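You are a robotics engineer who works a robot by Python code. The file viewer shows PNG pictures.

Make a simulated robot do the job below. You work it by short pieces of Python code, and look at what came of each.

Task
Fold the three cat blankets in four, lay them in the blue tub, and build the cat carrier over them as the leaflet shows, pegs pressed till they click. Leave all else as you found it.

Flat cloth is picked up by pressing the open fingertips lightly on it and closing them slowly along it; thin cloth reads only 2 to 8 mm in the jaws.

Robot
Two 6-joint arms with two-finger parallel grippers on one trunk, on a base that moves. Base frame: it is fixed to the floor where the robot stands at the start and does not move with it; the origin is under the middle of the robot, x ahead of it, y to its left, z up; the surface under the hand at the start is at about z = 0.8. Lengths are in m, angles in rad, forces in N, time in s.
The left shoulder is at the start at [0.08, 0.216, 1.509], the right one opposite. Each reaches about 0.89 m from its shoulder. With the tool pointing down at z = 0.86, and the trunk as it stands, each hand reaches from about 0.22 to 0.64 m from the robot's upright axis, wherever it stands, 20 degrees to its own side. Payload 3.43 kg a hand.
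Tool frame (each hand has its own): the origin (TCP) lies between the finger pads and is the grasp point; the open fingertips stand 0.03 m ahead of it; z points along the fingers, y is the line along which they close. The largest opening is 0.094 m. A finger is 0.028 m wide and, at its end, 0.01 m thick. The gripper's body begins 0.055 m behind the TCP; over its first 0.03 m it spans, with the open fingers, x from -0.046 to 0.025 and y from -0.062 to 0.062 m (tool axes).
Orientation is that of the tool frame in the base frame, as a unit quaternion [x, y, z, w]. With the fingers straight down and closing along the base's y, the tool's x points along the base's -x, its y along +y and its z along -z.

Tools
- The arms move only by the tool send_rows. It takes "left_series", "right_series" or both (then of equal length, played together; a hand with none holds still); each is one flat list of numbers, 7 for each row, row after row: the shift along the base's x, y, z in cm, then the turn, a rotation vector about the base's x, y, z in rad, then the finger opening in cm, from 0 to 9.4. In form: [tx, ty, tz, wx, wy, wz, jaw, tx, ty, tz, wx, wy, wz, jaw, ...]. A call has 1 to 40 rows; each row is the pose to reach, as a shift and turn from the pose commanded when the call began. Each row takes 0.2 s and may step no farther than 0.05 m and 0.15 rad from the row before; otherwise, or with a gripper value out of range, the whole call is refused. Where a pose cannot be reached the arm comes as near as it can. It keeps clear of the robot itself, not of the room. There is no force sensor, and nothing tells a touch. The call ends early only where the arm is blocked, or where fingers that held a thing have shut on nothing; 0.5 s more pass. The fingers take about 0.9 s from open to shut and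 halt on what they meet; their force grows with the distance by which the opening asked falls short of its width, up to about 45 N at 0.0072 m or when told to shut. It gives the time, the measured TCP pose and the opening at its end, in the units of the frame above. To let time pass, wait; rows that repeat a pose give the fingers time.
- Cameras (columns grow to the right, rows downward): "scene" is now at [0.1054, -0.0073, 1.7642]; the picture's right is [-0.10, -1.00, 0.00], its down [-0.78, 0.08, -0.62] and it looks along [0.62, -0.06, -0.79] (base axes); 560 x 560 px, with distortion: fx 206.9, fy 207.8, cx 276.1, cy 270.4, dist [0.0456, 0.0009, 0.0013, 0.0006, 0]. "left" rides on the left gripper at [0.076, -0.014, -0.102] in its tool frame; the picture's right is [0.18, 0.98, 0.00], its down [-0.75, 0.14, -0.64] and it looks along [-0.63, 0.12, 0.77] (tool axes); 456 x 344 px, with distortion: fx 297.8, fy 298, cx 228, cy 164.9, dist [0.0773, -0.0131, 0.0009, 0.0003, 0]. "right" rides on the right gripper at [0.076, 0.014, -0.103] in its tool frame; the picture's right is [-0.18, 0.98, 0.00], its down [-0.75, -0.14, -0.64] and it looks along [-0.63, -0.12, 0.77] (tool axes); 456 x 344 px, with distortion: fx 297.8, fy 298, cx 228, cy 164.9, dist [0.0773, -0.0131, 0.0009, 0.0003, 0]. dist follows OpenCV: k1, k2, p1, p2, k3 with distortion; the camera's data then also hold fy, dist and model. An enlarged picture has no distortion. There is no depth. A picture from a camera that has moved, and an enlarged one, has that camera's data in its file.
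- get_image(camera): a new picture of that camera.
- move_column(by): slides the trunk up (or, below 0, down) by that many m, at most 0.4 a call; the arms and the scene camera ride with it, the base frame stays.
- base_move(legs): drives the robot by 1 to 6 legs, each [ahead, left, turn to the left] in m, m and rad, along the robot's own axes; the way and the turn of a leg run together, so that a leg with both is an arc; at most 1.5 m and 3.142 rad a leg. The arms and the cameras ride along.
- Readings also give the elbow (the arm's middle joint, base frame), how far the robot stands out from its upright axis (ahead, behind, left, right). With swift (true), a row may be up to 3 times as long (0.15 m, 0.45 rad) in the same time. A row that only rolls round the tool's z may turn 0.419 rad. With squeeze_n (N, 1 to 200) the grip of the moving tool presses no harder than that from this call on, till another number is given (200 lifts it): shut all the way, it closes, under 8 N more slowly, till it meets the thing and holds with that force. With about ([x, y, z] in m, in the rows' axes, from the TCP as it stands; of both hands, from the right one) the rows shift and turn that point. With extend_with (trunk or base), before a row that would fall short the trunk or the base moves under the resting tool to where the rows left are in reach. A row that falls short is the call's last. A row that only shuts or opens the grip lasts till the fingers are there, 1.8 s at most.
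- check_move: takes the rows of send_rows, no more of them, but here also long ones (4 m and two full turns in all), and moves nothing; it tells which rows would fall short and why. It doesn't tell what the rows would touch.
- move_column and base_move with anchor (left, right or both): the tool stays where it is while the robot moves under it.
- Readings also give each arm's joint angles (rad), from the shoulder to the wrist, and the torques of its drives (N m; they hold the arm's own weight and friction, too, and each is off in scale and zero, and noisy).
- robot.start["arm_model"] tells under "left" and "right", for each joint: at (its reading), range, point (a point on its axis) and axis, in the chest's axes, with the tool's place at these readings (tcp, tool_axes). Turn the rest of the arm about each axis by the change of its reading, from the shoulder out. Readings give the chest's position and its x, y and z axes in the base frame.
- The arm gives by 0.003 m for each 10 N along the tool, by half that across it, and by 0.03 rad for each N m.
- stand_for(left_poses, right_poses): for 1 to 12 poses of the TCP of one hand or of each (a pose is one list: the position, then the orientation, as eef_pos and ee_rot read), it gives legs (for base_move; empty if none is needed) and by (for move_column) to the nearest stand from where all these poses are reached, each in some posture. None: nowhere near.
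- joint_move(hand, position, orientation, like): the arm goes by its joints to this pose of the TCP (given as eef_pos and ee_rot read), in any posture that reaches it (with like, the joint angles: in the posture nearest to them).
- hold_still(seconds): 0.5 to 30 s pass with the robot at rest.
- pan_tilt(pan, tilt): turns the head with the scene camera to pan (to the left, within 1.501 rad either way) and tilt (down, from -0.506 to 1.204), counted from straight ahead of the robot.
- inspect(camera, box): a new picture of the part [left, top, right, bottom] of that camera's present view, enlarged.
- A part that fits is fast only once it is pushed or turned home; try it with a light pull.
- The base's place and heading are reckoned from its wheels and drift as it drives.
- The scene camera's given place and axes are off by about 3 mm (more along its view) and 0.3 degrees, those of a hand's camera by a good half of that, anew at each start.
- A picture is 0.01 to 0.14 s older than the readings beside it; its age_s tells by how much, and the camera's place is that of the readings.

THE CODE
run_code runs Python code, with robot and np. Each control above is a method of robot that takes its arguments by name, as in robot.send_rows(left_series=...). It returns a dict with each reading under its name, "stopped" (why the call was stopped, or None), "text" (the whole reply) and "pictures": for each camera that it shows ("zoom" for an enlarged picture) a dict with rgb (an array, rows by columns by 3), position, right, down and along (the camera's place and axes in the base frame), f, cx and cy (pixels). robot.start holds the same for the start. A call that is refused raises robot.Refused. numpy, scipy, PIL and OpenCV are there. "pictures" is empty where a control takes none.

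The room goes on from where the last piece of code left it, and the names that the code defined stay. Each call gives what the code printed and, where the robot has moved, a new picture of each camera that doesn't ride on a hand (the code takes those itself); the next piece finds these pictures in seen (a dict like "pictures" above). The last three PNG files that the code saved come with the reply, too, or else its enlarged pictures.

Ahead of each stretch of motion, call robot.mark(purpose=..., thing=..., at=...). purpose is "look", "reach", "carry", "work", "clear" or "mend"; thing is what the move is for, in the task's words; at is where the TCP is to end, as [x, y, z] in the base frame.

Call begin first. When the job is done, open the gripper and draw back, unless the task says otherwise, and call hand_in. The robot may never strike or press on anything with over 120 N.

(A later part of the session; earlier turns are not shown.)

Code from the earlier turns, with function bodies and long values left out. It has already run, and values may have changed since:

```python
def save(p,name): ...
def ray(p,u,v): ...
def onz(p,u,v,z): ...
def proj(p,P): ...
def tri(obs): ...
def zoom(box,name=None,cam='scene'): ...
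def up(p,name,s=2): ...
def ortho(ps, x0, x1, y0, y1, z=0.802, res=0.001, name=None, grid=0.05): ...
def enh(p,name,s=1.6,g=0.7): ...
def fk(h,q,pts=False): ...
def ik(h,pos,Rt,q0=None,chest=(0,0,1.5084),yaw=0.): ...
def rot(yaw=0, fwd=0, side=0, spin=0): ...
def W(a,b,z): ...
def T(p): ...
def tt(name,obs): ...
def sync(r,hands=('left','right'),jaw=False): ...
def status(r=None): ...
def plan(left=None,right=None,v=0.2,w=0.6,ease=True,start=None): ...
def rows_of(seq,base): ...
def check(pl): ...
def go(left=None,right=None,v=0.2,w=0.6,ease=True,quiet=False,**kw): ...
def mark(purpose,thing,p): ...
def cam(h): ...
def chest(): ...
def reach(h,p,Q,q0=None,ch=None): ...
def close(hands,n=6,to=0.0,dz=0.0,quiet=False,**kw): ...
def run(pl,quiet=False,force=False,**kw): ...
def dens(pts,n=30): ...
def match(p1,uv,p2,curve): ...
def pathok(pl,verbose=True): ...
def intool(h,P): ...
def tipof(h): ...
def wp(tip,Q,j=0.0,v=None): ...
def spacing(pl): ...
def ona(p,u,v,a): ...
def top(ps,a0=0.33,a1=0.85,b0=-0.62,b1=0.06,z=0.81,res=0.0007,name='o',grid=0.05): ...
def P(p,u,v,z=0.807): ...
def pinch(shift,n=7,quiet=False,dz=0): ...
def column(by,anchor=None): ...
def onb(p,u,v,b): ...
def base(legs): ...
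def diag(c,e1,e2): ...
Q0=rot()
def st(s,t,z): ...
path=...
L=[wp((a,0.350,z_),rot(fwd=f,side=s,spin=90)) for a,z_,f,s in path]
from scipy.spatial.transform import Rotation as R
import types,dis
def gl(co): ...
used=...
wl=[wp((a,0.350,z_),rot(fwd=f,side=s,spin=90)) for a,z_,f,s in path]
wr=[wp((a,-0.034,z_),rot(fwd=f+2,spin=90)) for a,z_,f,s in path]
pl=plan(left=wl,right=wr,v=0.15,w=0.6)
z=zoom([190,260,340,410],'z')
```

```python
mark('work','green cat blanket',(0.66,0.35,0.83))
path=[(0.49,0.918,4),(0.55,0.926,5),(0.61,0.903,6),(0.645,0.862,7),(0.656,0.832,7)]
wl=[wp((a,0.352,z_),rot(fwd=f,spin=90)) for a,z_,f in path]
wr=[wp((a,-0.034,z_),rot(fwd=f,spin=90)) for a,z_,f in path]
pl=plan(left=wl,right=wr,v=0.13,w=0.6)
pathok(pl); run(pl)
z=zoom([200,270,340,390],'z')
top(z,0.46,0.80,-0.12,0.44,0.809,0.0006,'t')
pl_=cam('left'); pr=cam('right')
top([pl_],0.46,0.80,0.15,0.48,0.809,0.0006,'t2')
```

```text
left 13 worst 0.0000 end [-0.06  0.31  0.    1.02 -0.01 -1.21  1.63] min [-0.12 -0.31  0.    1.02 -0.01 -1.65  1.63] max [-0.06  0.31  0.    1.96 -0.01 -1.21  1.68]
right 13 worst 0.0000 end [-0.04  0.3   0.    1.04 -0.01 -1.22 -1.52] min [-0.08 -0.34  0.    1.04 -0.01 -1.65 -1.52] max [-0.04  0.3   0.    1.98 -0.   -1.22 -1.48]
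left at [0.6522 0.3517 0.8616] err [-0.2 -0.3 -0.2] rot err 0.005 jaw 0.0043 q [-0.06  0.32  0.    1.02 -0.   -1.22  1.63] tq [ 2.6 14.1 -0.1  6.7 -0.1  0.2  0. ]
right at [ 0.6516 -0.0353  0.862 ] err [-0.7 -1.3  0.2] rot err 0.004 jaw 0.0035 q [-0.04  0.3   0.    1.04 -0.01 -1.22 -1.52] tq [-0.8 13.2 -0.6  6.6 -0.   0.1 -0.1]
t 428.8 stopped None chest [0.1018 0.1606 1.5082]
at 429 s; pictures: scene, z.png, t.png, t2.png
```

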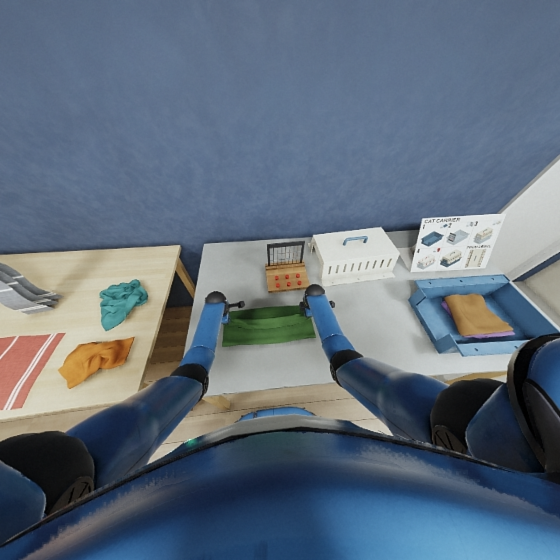

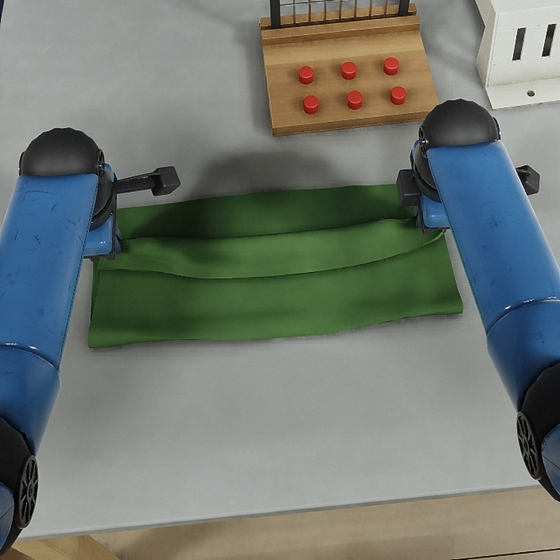

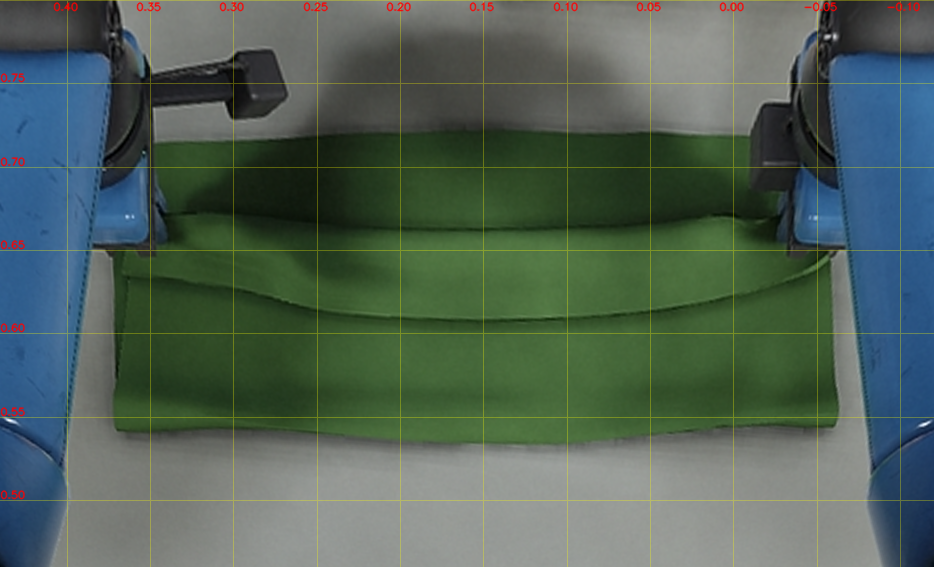

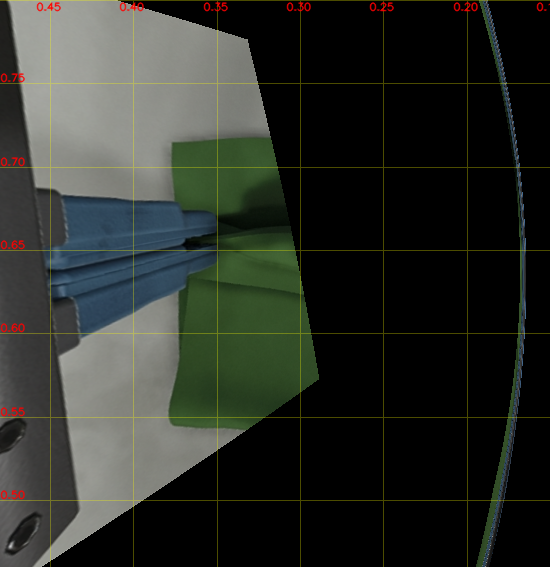

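```python
def sweep_wp(a_edge,b,z_edge,f,j,v=0.07):
    # lowest (outer) edge of the near finger at (a_edge,z_edge); closing along a
    h=j/2+0.010; s,c=np.sin(np.radians(f)),np.cos(np.radians(f))
    return wp((a_edge+h*c,b,z_edge+h*s),rot(fwd=f,spin=90),j,v)
seq=[(0.645,0.8165,7,0.0,0.04),(0.647,0.8145,8,0.028,0.012),(0.68,0.8142,12,0.028,0.06),(0.712,0.8142,17,0.028,0.06),(0.705,0.86,17,0.03,0.1)]
wl=[sweep_wp(a,0.352,z_,f,j,v) for a,z_,f,j,v in seq]+[wp((0.62,0.33,0.92),rot(fwd=10,spin=70),0.04)]
wr=[sweep_wp(a,-0.034,z_,f,j,v) for a,z_,f,j,v in seq]+[wp((0.62,-0.02,0.92),rot(fwd=10,spin=70),0.04)]
pl=plan(left=wl,right=wr,v=0.15,w=0.6)
pathok(pl); run(pl)
z=zoom([200,270,340,390],'z')
top(z,0.46,0.80,-0.12,0.44,0.809,0.0006,'t')
```

```text
left 22 worst 0.0000 end [-0.12  0.13  0.    1.55 -0.02 -1.51  1.34] min [-0.12  0.13  0.    0.59 -0.02 -1.51  1.34] max [-0.06  0.54  0.    1.55 -0.01 -0.85  1.63]
right 22 worst 0.0000 end [-0.08  0.11  0.    1.57 -0.01 -1.51 -1.14] min [-0.08  0.11  0.    0.63 -0.02 -1.51 -1.52] max [-0.03  0.52  0.    1.57 -0.01 -0.87 -1.14]
left at [0.6139 0.3303 0.9491] err [-0.9  0.3 -0.4] rot err 0.005 jaw 0.0408 q [-0.12  0.12  0.    1.56 -0.02 -1.51  1.34] tq [ 2.5 11.  -0.1  7.  -0.1  0.4  0.1]
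right at [ 0.6142 -0.0212  0.9498] err [-0.6 -1.2  0.3] rot err 0.004 jaw 0.0389 q [-0.08  0.11  0.    1.58 -0.01 -1.51 -1.14] tq [-1.1 10.5 -0.7  7.1 -0.   0.2 -0.1]
t 434.1 stopped None chest [0.1019 0.1606 1.5082]
at 434 s; pictures: scene, z.png, t.png
```

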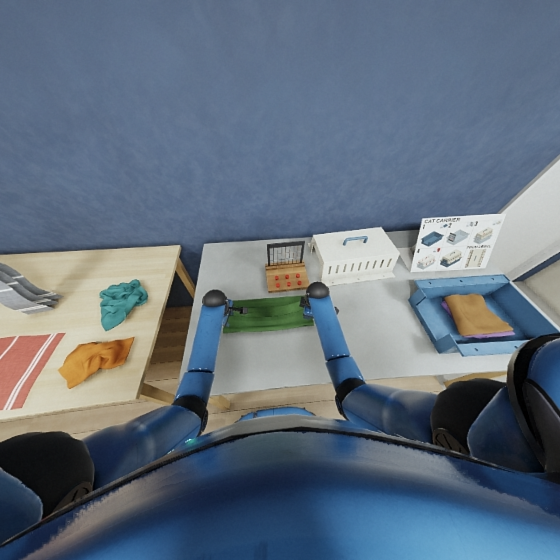

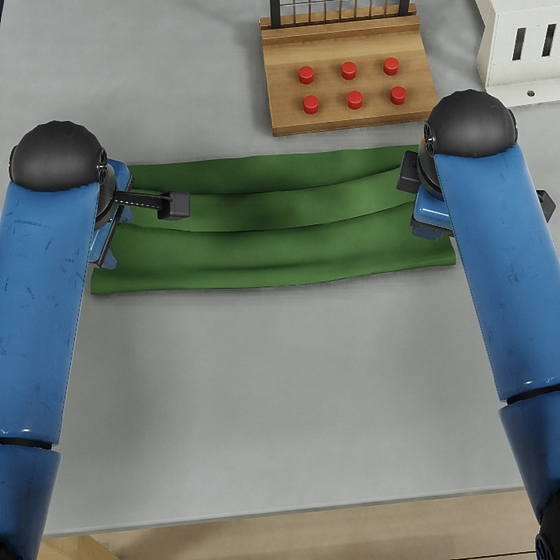

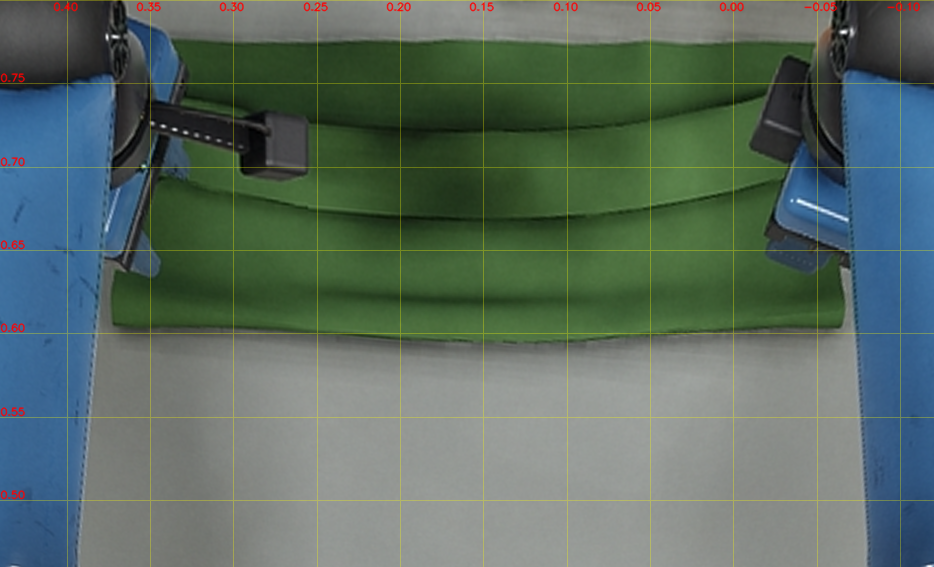

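```python
mark('mend','green cat blanket',(0.69,0.263,0.81))
column(-0.07)
seq=[(0.632,0.835,3.5,0.014,0.12),(0.633,0.8072,3.5,0.014,0.04)]
wl=[sweep_wp(a,0.263,z_,f,j,v) for a,z_,f,j,v in seq]
wr=[sweep_wp(a,0.045,z_,f,j,v) for a,z_,f,j,v in seq]
pl=plan(left=wl,right=wr,v=0.15,w=0.6)
pathok(pl); run(pl)
pl_=cam('left'); enh(pl_,'l',2,0.7); pr=cam('right'); enh(pr,'r',2,0.7)
```

```text
left at [0.6137 0.3304 0.8795] err [-1.1  0.4  0.1] rot err 0.005 jaw 0.0408 q [-0.12  0.12  0.    1.56 -0.02 -1.51  1.34] tq [ 2.6 12.2 -0.   6.6 -0.1  0.4  0. ]
right at [ 0.6141 -0.0211  0.8799] err [-0.7 -1.1  0.5] rot err 0.004 jaw 0.0389 q [-0.08  0.11  0.    1.58 -0.01 -1.51 -1.14] tq [-1.  10.7 -0.5  7.4  0.1  0.3 -0.1]
t 435.5 stopped None chest [0.102  0.1605 1.4381]
left 9 worst 0.0000 end [-0.25  0.34  0.    1.13 -0.01 -1.42  1.82] min [-0.25  0.14  0.    1.13 -0.03 -1.52  1.38] max [-0.14  0.34  0.    1.53 -0.01 -1.42  1.82]
right 9 worst 0.0000 end [-0.21  0.32  0.    1.16 -0.01 -1.43 -1.35] min [-0.21  0.13  0.    1.16 -0.02 -1.52 -1.35] max [-0.1   0.32  0.    1.55 -0.01 -1.43 -1.15]
left at [0.6473 0.2628 0.8389] err [-0.9 -0.2  0.7] rot err 0.005 jaw 0.0138 q [-0.26  0.34  0.    1.14 -0.02 -1.42  1.82] tq [ 2.6 14.6 -0.2  5.6 -0.1  0.2  0. ]
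right at [0.6482 0.0433 0.8391] err [ 0.  -1.7  0.9] rot err 0.003 jaw 0.0140 q [-0.2   0.32  0.    1.17 -0.01 -1.43 -1.36] tq [-0.4 12.  -0.6  6.6 -0.2 -0.  -0.1]
t 437.8 stopped None chest [0.1017 0.1607 1.4382]
at 438 s; pictures: scene, l.png, r.png
```

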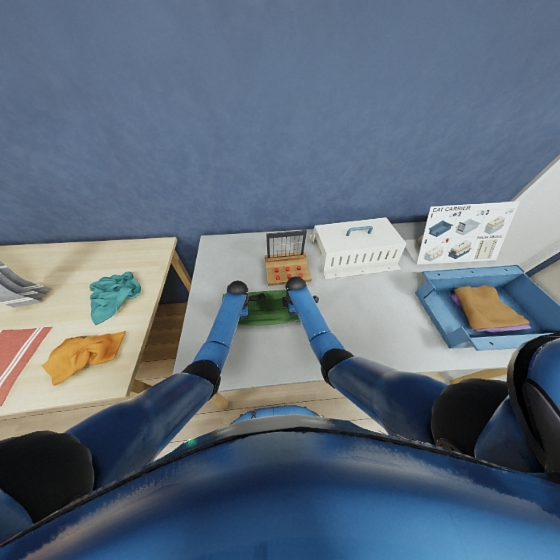

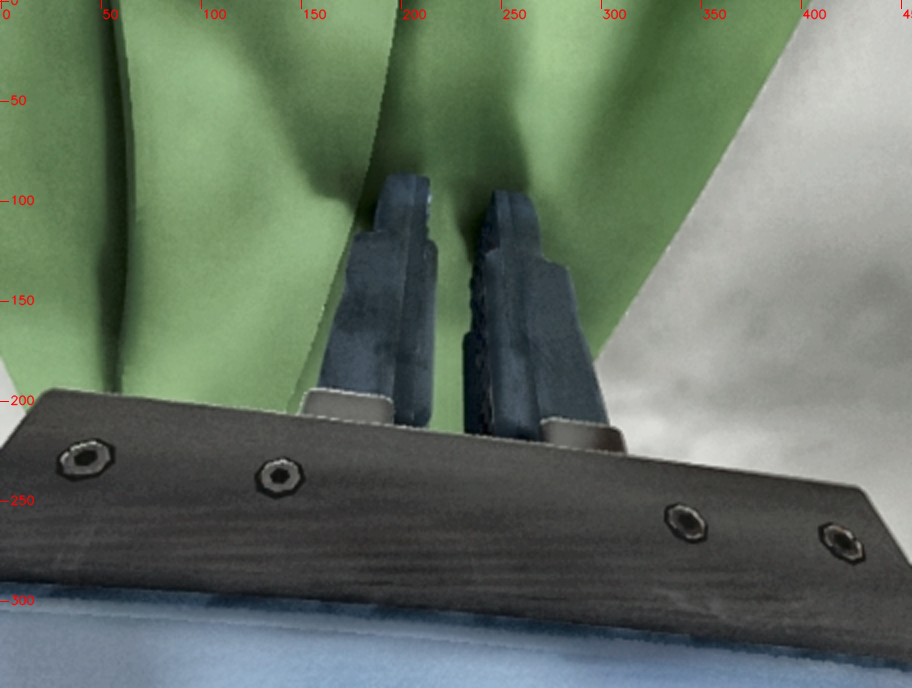

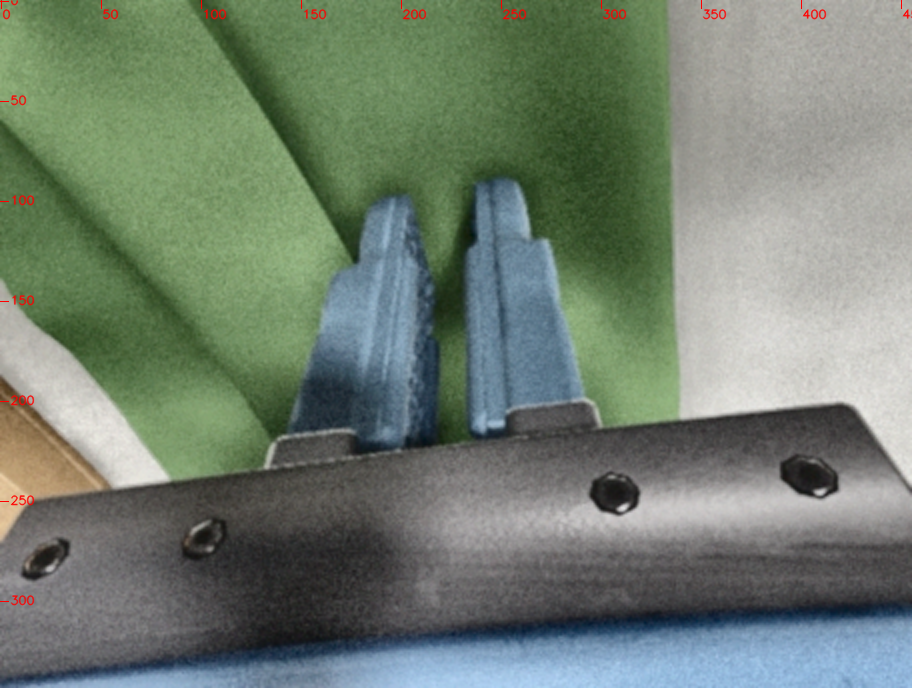

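```python
seq=[(0.633,0.8066,3.5,0.014,0.02),(0.575,0.8066,3.5,0.094,0.009)]
wl=[sweep_wp(a,0.263,z_,f,j,v) for a,z_,f,j,v in seq]
wr=[sweep_wp(a,0.045,z_,f,j,v) for a,z_,f,j,v in seq]
pl=plan(left=wl,right=wr,v=0.15,w=0.6)
pathok(pl); run(pl)
z=zoom([200,260,340,380],'z')
pl_=cam('left'); enh(pl_,'l',2,0.7); pr=cam('right'); enh(pr,'r',2,0.7)
```

```text
left 14 worst 0.0000 end [-0.26  0.29  0.    1.22 -0.02 -1.45  1.83] min [-0.26  0.29  0.    1.13 -0.02 -1.45  1.82] max [-0.25  0.34  0.    1.22 -0.01 -1.41  1.83]
right 14 worst 0.0000 end [-0.22  0.27  0.    1.25 -0.01 -1.46 -1.34] min [-0.22  0.27  0.    1.16 -0.01 -1.46 -1.35] max [-0.21  0.32  0.    1.25 -0.01 -1.42 -1.34]
left at [0.6302 0.2632 0.8407] err [0.1 0.2 0.7] rot err 0.003 jaw 0.0918 q [-0.26  0.28  0.    1.23 -0.02 -1.46  1.83] tq [ 2.8 13.4  0.2  5.5 -0.1  0.1  0. ]
right at [0.6299 0.0431 0.8405] err [-0.2 -1.9  0.5] rot err 0.005 jaw 0.0921 q [-0.21  0.26  0.    1.26 -0.01 -1.46 -1.34] tq [-1.2 10.4 -0.2  6.4 -0.  -0.2 -0.1]
t 446.0 stopped None chest [0.102  0.1605 1.4381]
at 446 s; pictures: scene, z.png, l.png, r.png
```

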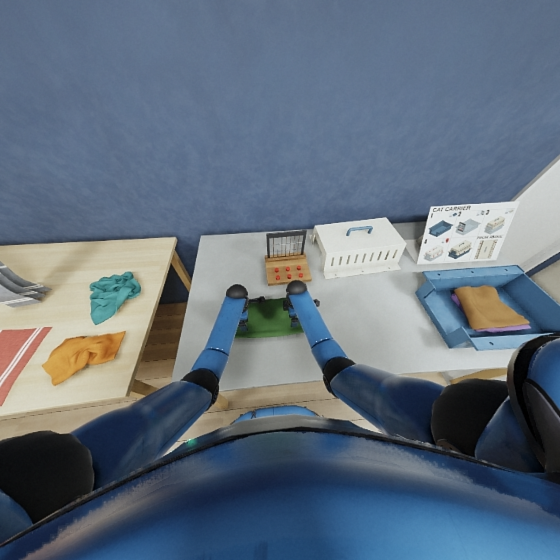

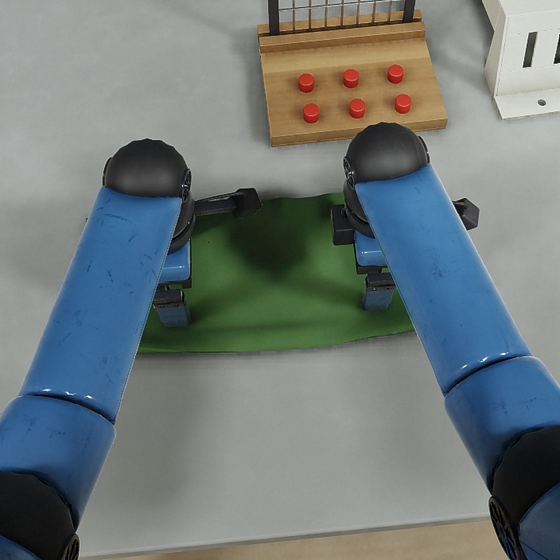

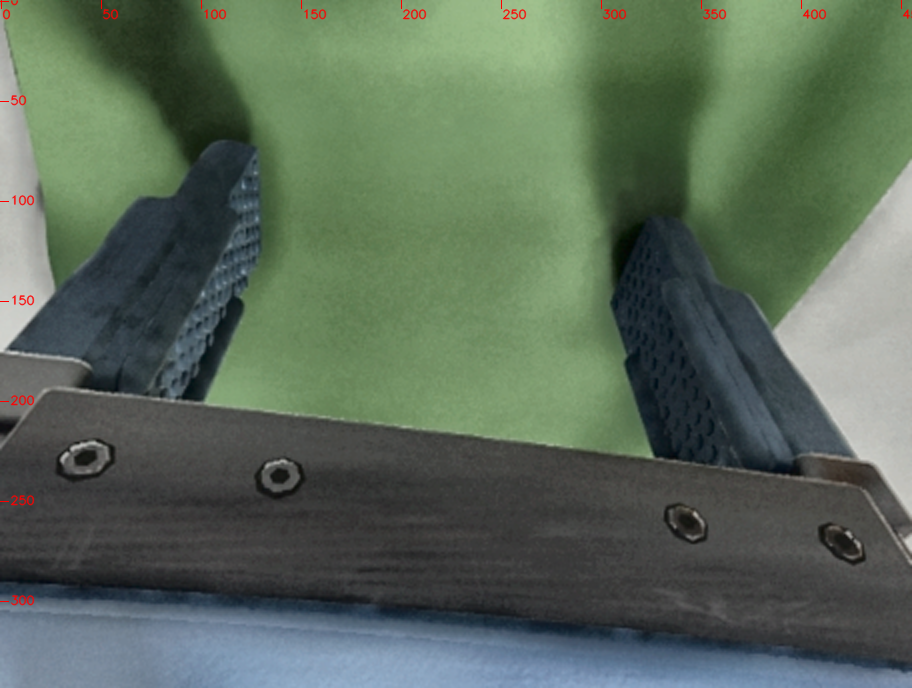

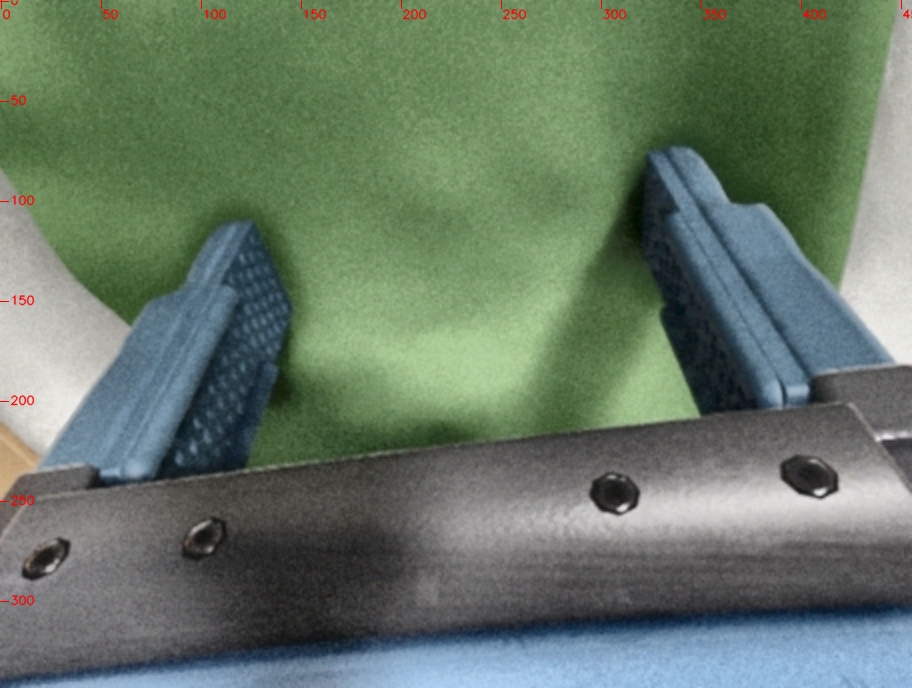

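```python
mark('reach','green cat blanket',(0.64,0.33,0.807))
pl=plan(left=[wp((0.63,0.268,0.845),rot(fwd=3,spin=85),0.09,0.12),wp((0.635,0.345,0.93),rot(fwd=3),0.058)],
        right=[wp((0.63,0.04,0.845),rot(fwd=3,spin=85),0.09,0.12),wp((0.60,-0.19,0.92),rot(fwd=5),0.058)],v=0.2,w=0.74)
pathok(pl); run(pl)
z=zoom([200,260,340,380],'z')
pl_=cam('left')
top(z,0.48,0.80,-0.12,0.44,0.809,0.0006,'t')
top([pl_],0.48,0.80,0.15,0.48,0.809,0.0006,'t2')
```

```text
left 14 worst 0.0000 end [-0.08  0.27  0.    1.63 -0.   -1.84  0.07] min [-0.26  0.26  0.    1.25 -0.01 -1.84  0.07] max [-0.08  0.28  0.    1.63 -0.   -1.47  1.81]
right 14 worst 0.0000 end [ 0.34  0.19  0.    1.7   0.03 -1.81 -0.32] min [-0.22  0.17  0.    1.28 -0.01 -1.81 -1.33] max [ 0.34  0.26  0.    1.72  0.03 -1.48 -0.32]
left at [0.6331 0.3453 0.96  ] err [-0.4  0.3  0. ] rot err 0.003 jaw 0.0578 q [-0.08  0.26  0.    1.63  0.   -1.85  0.07] tq [ 2.4 14.6 -0.1  6.3 -0.2  0.2  0.1]
right at [ 0.5966 -0.1919  0.9497] err [-0.8 -1.9 -0.2] rot err 0.002 jaw 0.0581 q [ 0.34  0.19  0.    1.7   0.03 -1.81 -0.33] tq [-1.7 10.9 -0.7  7.1 -0.   0.1 -0. ]
t 449.5 stopped None chest [0.1023 0.1606 1.4381]
at 450 s; pictures: scene, z.png, t.png, t2.png
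```

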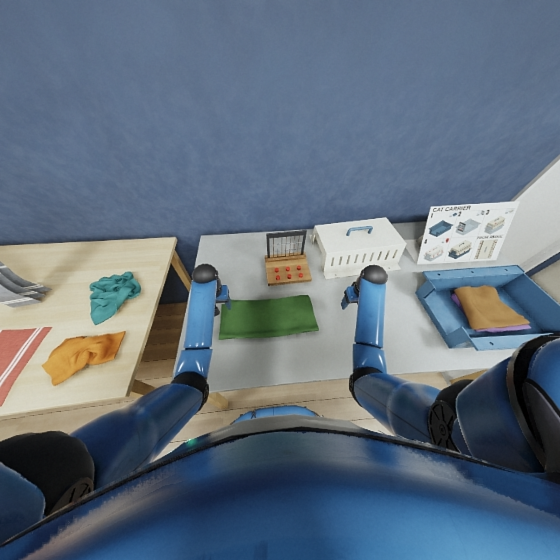

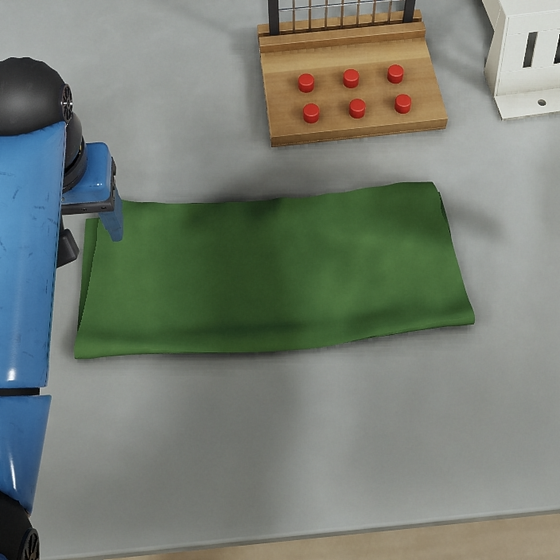

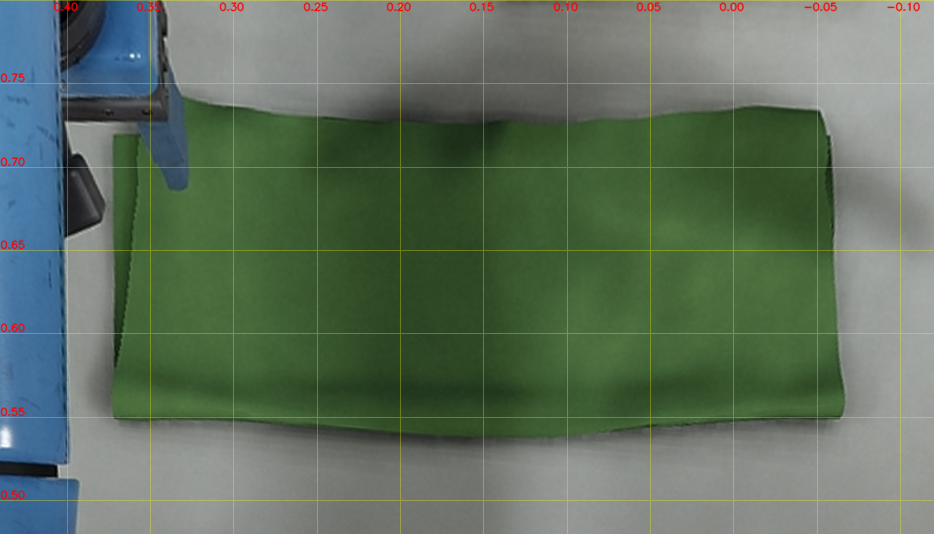

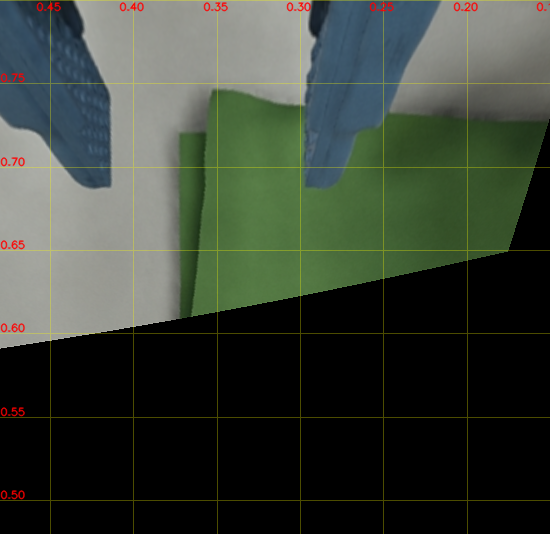

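```python
g=np.array([0.64,0.320,0.8068])
pl=plan(left=[wp(g+[0,0,0.025],Q0,0.058,0.15),wp(g,Q0,0.058,0.04)],v=0.15)
pathok(pl); run(pl)
pl_=cam('left'); enh(pl_,'l0',1.6,0.7)
pinch({'left':np.array([0,-0.022,0])},7)
pl_=cam('left'); enh(pl_,'l',1.6,0.7)
```

```text
left 9 worst 0.0000 end [-0.13  0.32  0.    1.16  0.   -1.48  0.12] min [-0.13  0.26  0.    1.16 -0.   -1.82  0.08] max [-0.08  0.32  0.    1.6   0.   -1.48  0.12]
left at [0.6398 0.32   0.8376] err [-0.2 -0.   0.8] rot err 0.007 jaw 0.0578 q [-0.13  0.32  0.    1.17 -0.   -1.48  0.12] tq [ 2.5 13.3  0.1  5.6 -0.   0.3  0. ]
right at [ 0.5961 -0.1916  0.9499] err [-1.2 -1.6  0. ] rot err 0.003 jaw 0.0581 q [ 0.34  0.19  0.    1.7   0.03 -1.81 -0.33] tq [-0.6 11.4 -0.6  7.4  0.   0.1 -0. ]
t 451.5 stopped None chest [0.1014 0.1605 1.4382]
left at [0.64   0.2985 0.8389] err [0.  0.5 2.1] rot err 0.006 jaw 0.0086 q [-0.18  0.33  0.    1.15 -0.01 -1.48  0.17] tq [ 1.7 12.   0.   5.   0.2  0.2  0. ]
right at [ 0.5961 -0.1915  0.9498] err [-1.2 -1.5 -0.1] rot err 0.003 jaw 0.0581 q [ 0.34  0.19  0.    1.7   0.03 -1.81 -0.33] tq [-1.  11.6 -0.7  7.2  0.   0.  -0.1]
t 453.4 stopped None chest [0.1014 0.1605 1.4381]
at 453 s; pictures: scene, l0.png, l.png
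```

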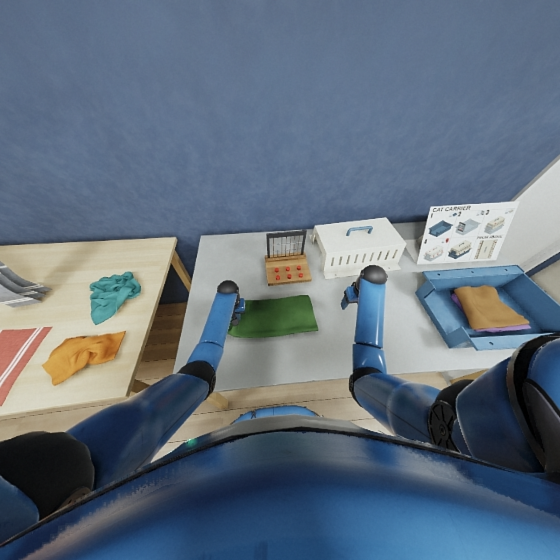

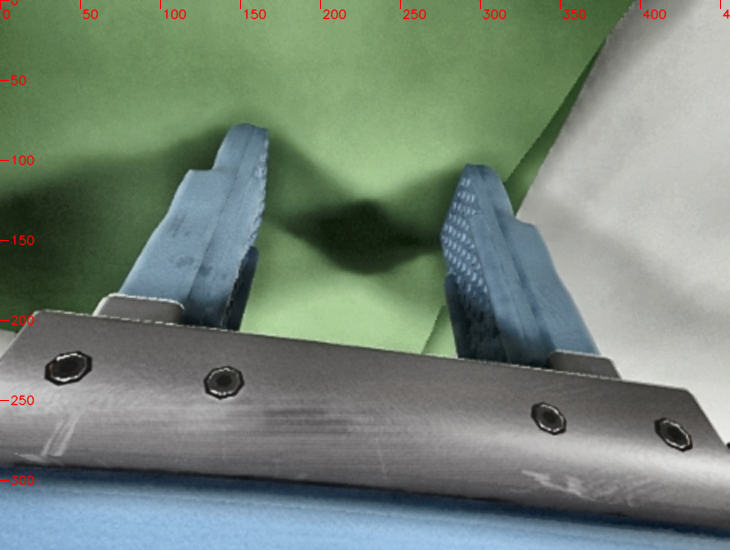

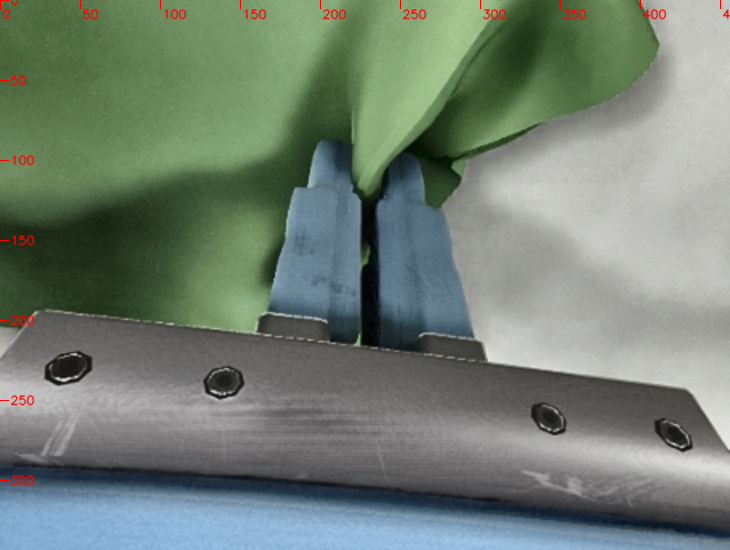

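```python
mark('work','green cat blanket',(0.64,0.035,0.84))
arc=[(0.008,0.035,0,0),(0.05,0.09,1,-2),(0.135,0.128,3,-6),(0.205,0.108,5,-9),(0.25,0.072,6,-11)]
wl=[wp((0.64,0.298-d,0.807+h),rot(fwd=f,side=s)) for d,h,f,s in arc]
pl=plan(left=wl,v=0.14)
pathok(pl); run(pl)
z=zoom([230,270,340,370],'z')
top(z,0.48,0.80,-0.12,0.30,0.812,0.0005,'t')
pl_=cam('left'); enh(pl_,'l',1.6,0.7)
```

```text
left 14 worst 0.0000 end [-0.59  0.49  0.    1.12  0.1  -1.41  0.58] min [-0.59  0.32  0.    1.12  0.   -1.78  0.17] max [-0.18  0.49  0.    1.48  0.1  -1.41  0.58]
left at [0.6361 0.054  0.9082] err [-0.8  0.3 -0.1] rot err 0.006 jaw 0.0084 q [-0.59  0.48  0.    1.13  0.1  -1.42  0.59] tq [ 2.9 17.4 -0.1  7.3  0.2  0.4  0. ]
right at [ 0.597  -0.1914  0.9501] err [-0.4 -1.4  0.2] rot err 0.003 jaw 0.0581 q [ 0.34  0.19  0.    1.7   0.03 -1.81 -0.33] tq [-1.  11.4 -0.7  7.2  0.   0.  -0.1]
t 456.6 stopped None chest [0.1022 0.1606 1.4381]
at 457 s; pictures: scene, z.png, t.png, l.png
```

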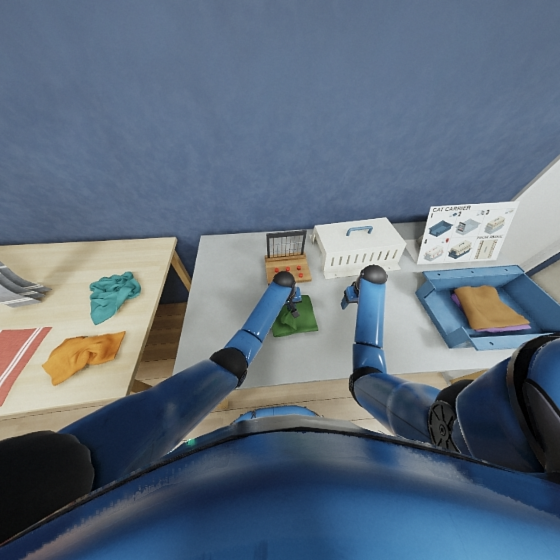

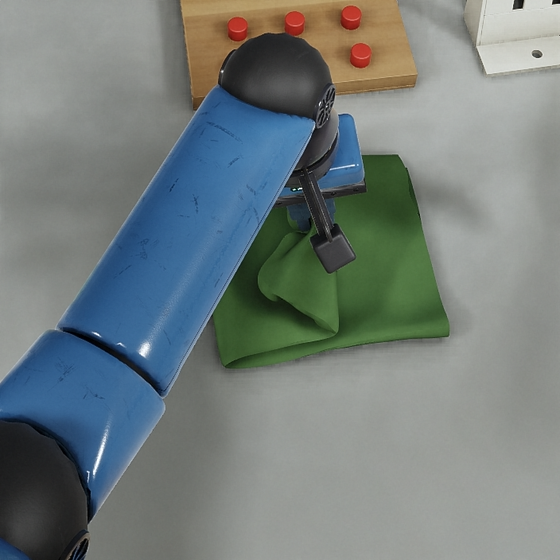

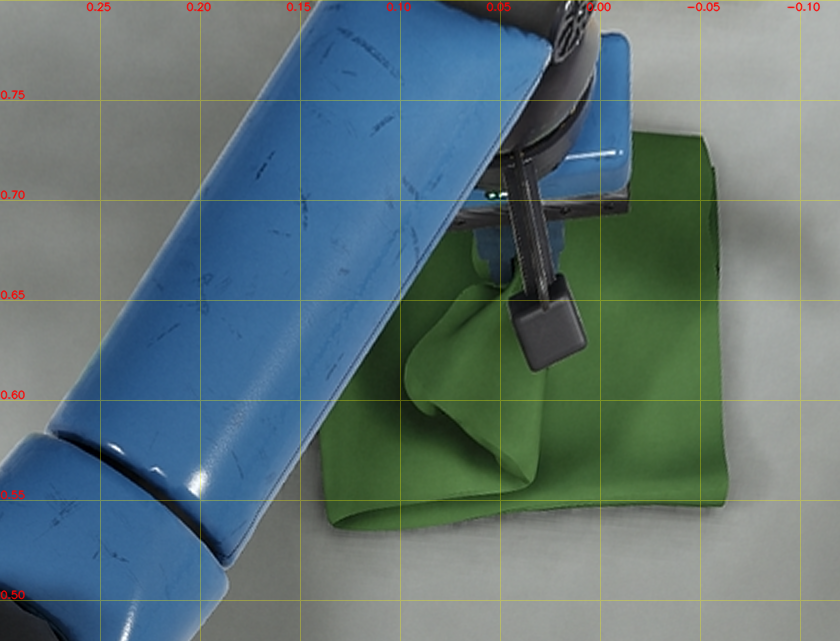

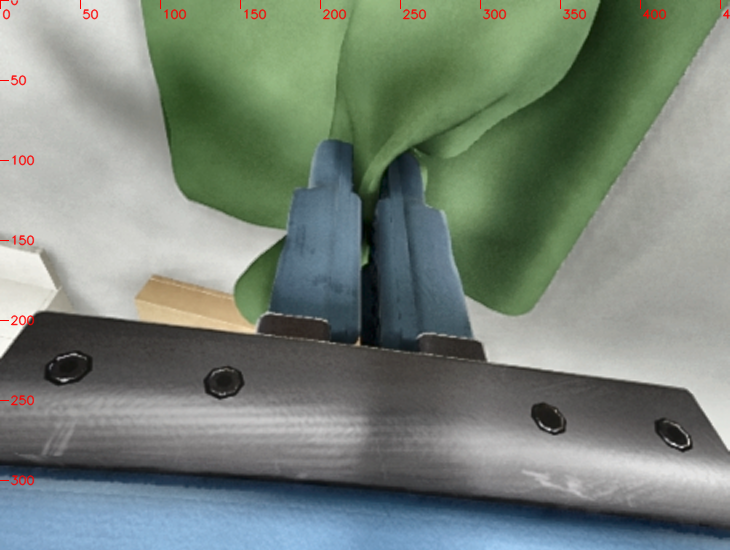

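```python
for uv in [(330,195),(370,125),(410,60),(450,3),(112,120),(90,10),(148,180)]:
    print(uv,[np.round(P(pl_,*uv,zz),3).tolist() for zz in (0.81,0.825,0.84)])
zz_=zoom([265,305,305,345],'zz'); enh(zz_,'zze',1.6,0.7)
```

```text
(330, 195) [[0.744, 0.15, 0.81], [0.729, 0.143, 0.825], [0.714, 0.135, 0.84]]
(370, 125) [[0.665, 0.144, 0.81], [0.656, 0.137, 0.825], [0.647, 0.13, 0.84]]
(410, 60) [[0.617, 0.141, 0.81], [0.611, 0.135, 0.825], [0.606, 0.128, 0.84]]
(450, 3) [[0.586, 0.142, 0.81], [0.583, 0.135, 0.825], [0.58, 0.129, 0.84]]
(112, 120) [[0.729, -0.055, 0.81], [0.715, -0.047, 0.825], [0.701, -0.038, 0.84]]
(90, 10) [[0.64, -0.061, 0.81], [0.633, -0.052, 0.825], [0.626, -0.042, 0.84]]
(148, 180) [[0.797, -0.023, 0.81], [0.778, -0.017, 0.825], [0.759, -0.011, 0.84]]
at 457 s; pictures: zz.png, zze.png
```

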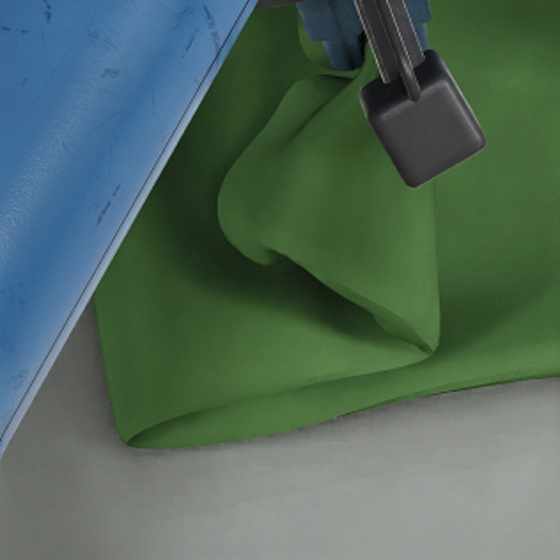

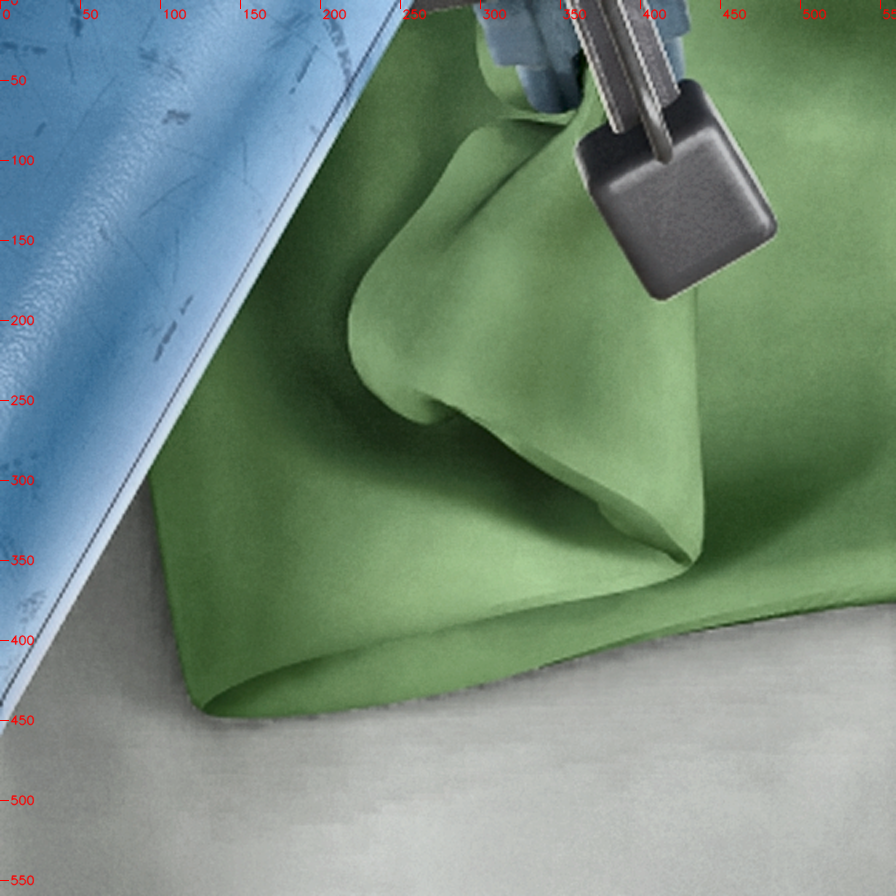

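```python
pl=plan(left=[wp((0.64,0.061,0.868),rot(fwd=6,side=-10),0,0.05),wp((0.64,0.058,0.838),rot(fwd=5,side=-9),0,0.05)],v=0.1)
pathok(pl); run(pl)
z=zoom([230,270,340,370],'z')
top(z,0.48,0.80,-0.12,0.30,0.812,0.0005,'t')
pl_=cam('left'); enh(pl_,'l',1.6,0.7)
```

```text
left 7 worst 0.0000 end [-0.58  0.51  0.    0.95  0.09 -1.3   0.56] min [-0.58  0.47  0.    0.95  0.09 -1.41  0.56] max [-0.57  0.51  0.    1.13  0.1  -1.3   0.58]
left at [0.6371 0.063  0.8675] err [-0.3  0.3 -0. ] rot err 0.009 jaw 0.0084 q [-0.58  0.51  0.    0.96  0.09 -1.3   0.56] tq [ 2.6 16.8  0.   6.6  0.1  0.4  0. ]
right at [ 0.5969 -0.1915  0.9501] err [-0.4 -1.5  0.2] rot err 0.003 jaw 0.0581 q [ 0.34  0.19  0.    1.7   0.03 -1.81 -0.33] tq [-0.7 11.2 -0.8  7.3  0.1  0.1 -0.1]
t 458.5 stopped None chest [0.102  0.1605 1.4381]
at 459 s; pictures: scene, z.png, t.png, l.png
```

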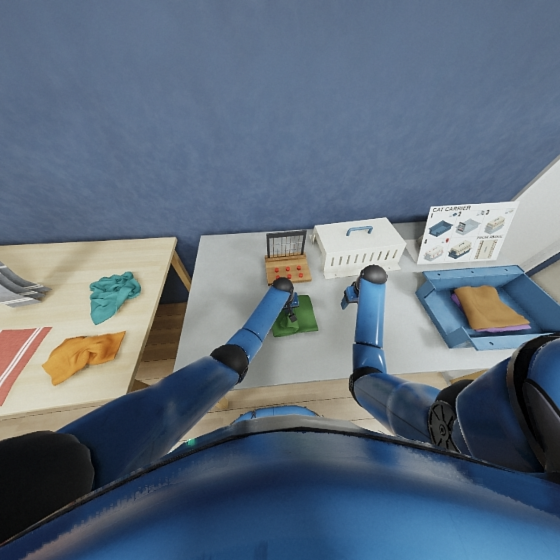

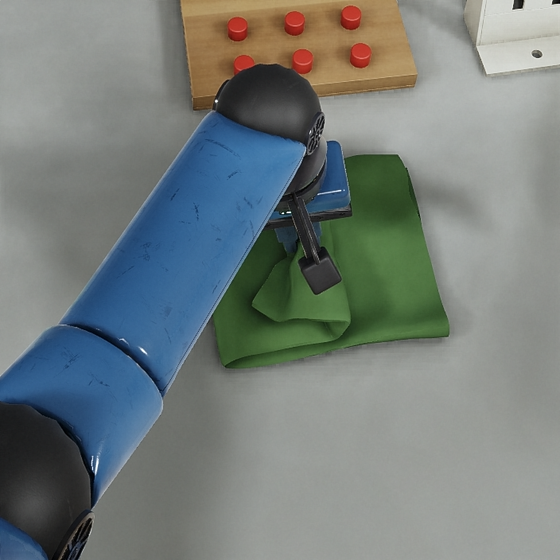

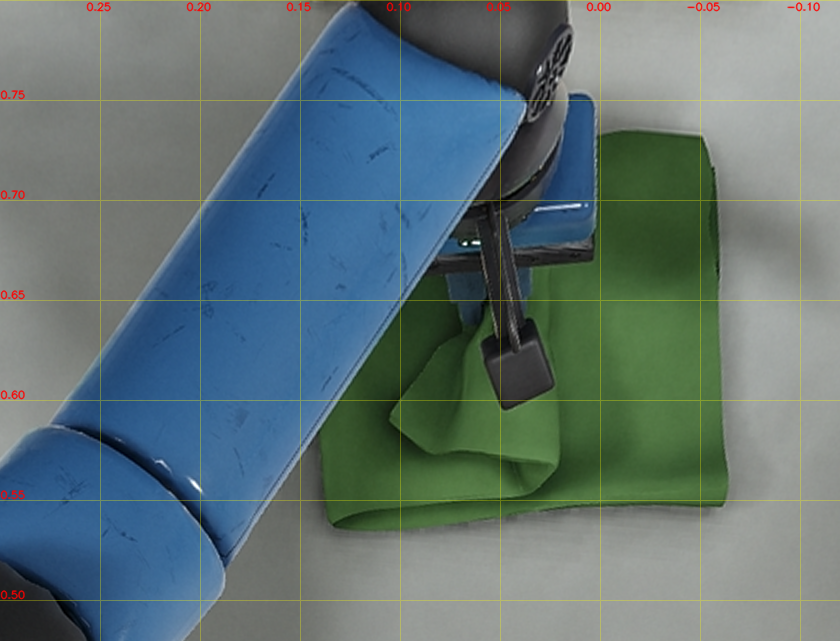

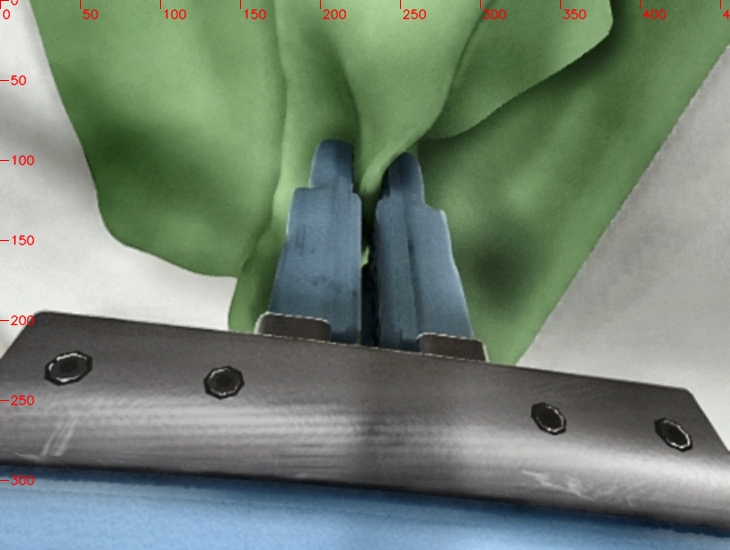

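```python
pl=plan(left=[wp((0.64,0.046,0.838),rot(fwd=5,side=-9),0.04,0.02),wp((0.64,0.05,0.88),rot(fwd=5,side=-8),0.04,0.1),wp((0.64,0.135,0.895),rot(fwd=3,side=-4),0.014,0.15)],v=0.1)
pathok(pl); run(pl)
z=zoom([230,270,340,370],'z')
top(z,0.48,0.80,-0.12,0.30,0.825,0.0005,'t')
pl_=cam('left'); enh(pl_,'l',1.8,0.7)
```

```text
left 10 worst 0.0000 end [-0.47  0.42  0.    1.29  0.04 -1.63  0.47] min [-0.6   0.42  0.    0.9   0.04 -1.63  0.47] max [-0.47  0.54  0.    1.29  0.09 -1.28  0.59]
left at [0.6379 0.1373 0.9249] err [-0.5  0.2  0. ] rot err 0.005 jaw 0.0127 q [-0.48  0.42  0.    1.3   0.04 -1.63  0.48] tq [ 2.4 16.5  0.1  7.2 -0.1  0.3  0.1]
right at [ 0.597  -0.1914  0.9501] err [-0.4 -1.4  0.2] rot err 0.003 jaw 0.0581 q [ 0.34  0.19  0.    1.7   0.03 -1.81 -0.33] tq [-0.7 11.4 -0.5  7.2 -0.   0.  -0.1]
t 461.5 stopped None chest [0.1021 0.1607 1.4381]
at 462 s; pictures: scene, z.png, t.png, l.png
```

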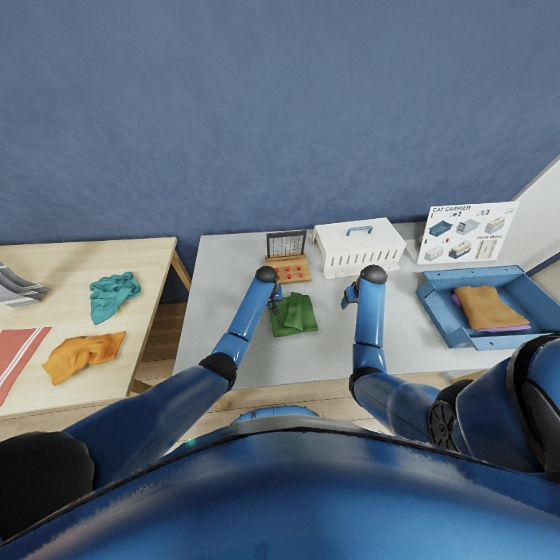

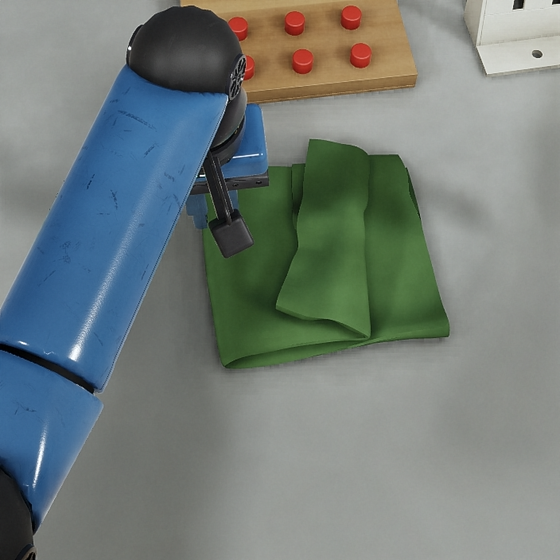

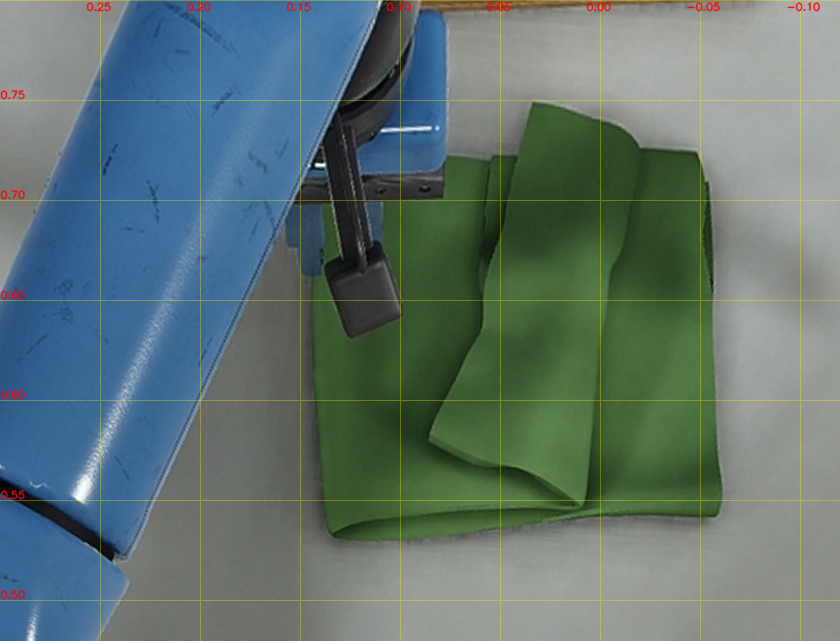

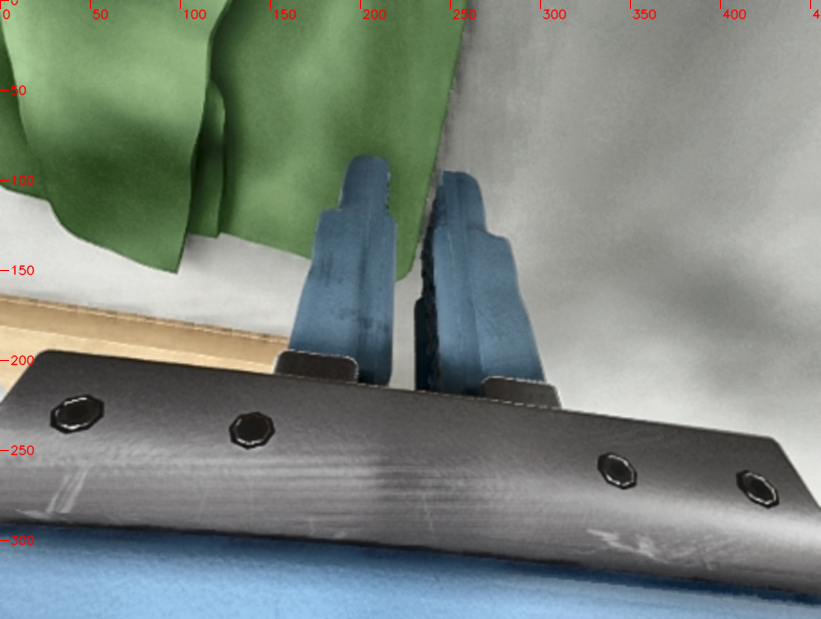

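```python
def pinb(b_edge,a,z_edge,side,f,j,v):
    Q=rot(fwd=f,side=side); h=j/2+0.010
    y=Q[:,1]*np.sign(Q[1,1]); x=Q[:,0]*np.sign(-Q[0,0])   # y to +b, x to the robot
    low=np.array([a-0.014,b_edge,z_edge])
    return wp(low-h*y-0.014*x,Q,j,v)
wl=[pinb(0.108,0.645,0.835,-4,6,0.014,0.12),pinb(0.107,0.645,0.815,-4,6,0.014,0.04),pinb(0.107,0.645,0.815,-4,8,0.094,0.022),
    pinb(0.100,0.645,0.8205,-3,10,0.094,0.04),pinb(0.065,0.645,0.8215,-3,13,0.094,0.06),pinb(0.07,0.64,0.87,-3,12,0.08,0.12),wp((0.58,0.34,0.94),rot(fwd=10),0.05,0.25)]
pl=plan(left=wl,v=0.15)
pathok(pl); run(pl)
z=zoom([230,270,340,370],'z')
top(z,0.48,0.80,-0.14,0.24,0.817,0.0005,'t')
```

```text
left 43 worst 0.0000 end [-0.11  0.05  0.    1.93 -0.02 -1.81  0.1 ] min [-0.72  0.05  0.    0.69 -0.12 -1.81  0.1 ] max [-0.11  0.64  0.    1.93  0.04 -1.13  0.76]
left at [0.5745 0.3401 0.9697] err [-0.2  0.1  0.2] rot err 0.006 jaw 0.0510 q [-0.11  0.05  0.    1.94 -0.01 -1.81  0.09] tq [ 2.2 10.   0.   6.6 -0.1  0.2  0.1]
right at [ 0.5971 -0.1919  0.9499] err [-0.3 -1.9  0. ] rot err 0.003 jaw 0.0581 q [ 0.34  0.19  0.    1.7   0.03 -1.81 -0.33] tq [-1.1 11.3 -0.8  7.   0.1  0.1 -0.1]
t 471.1 stopped None chest [0.1024 0.1601 1.4381]
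at 471 s; pictures: scene, z.png, t.png
```

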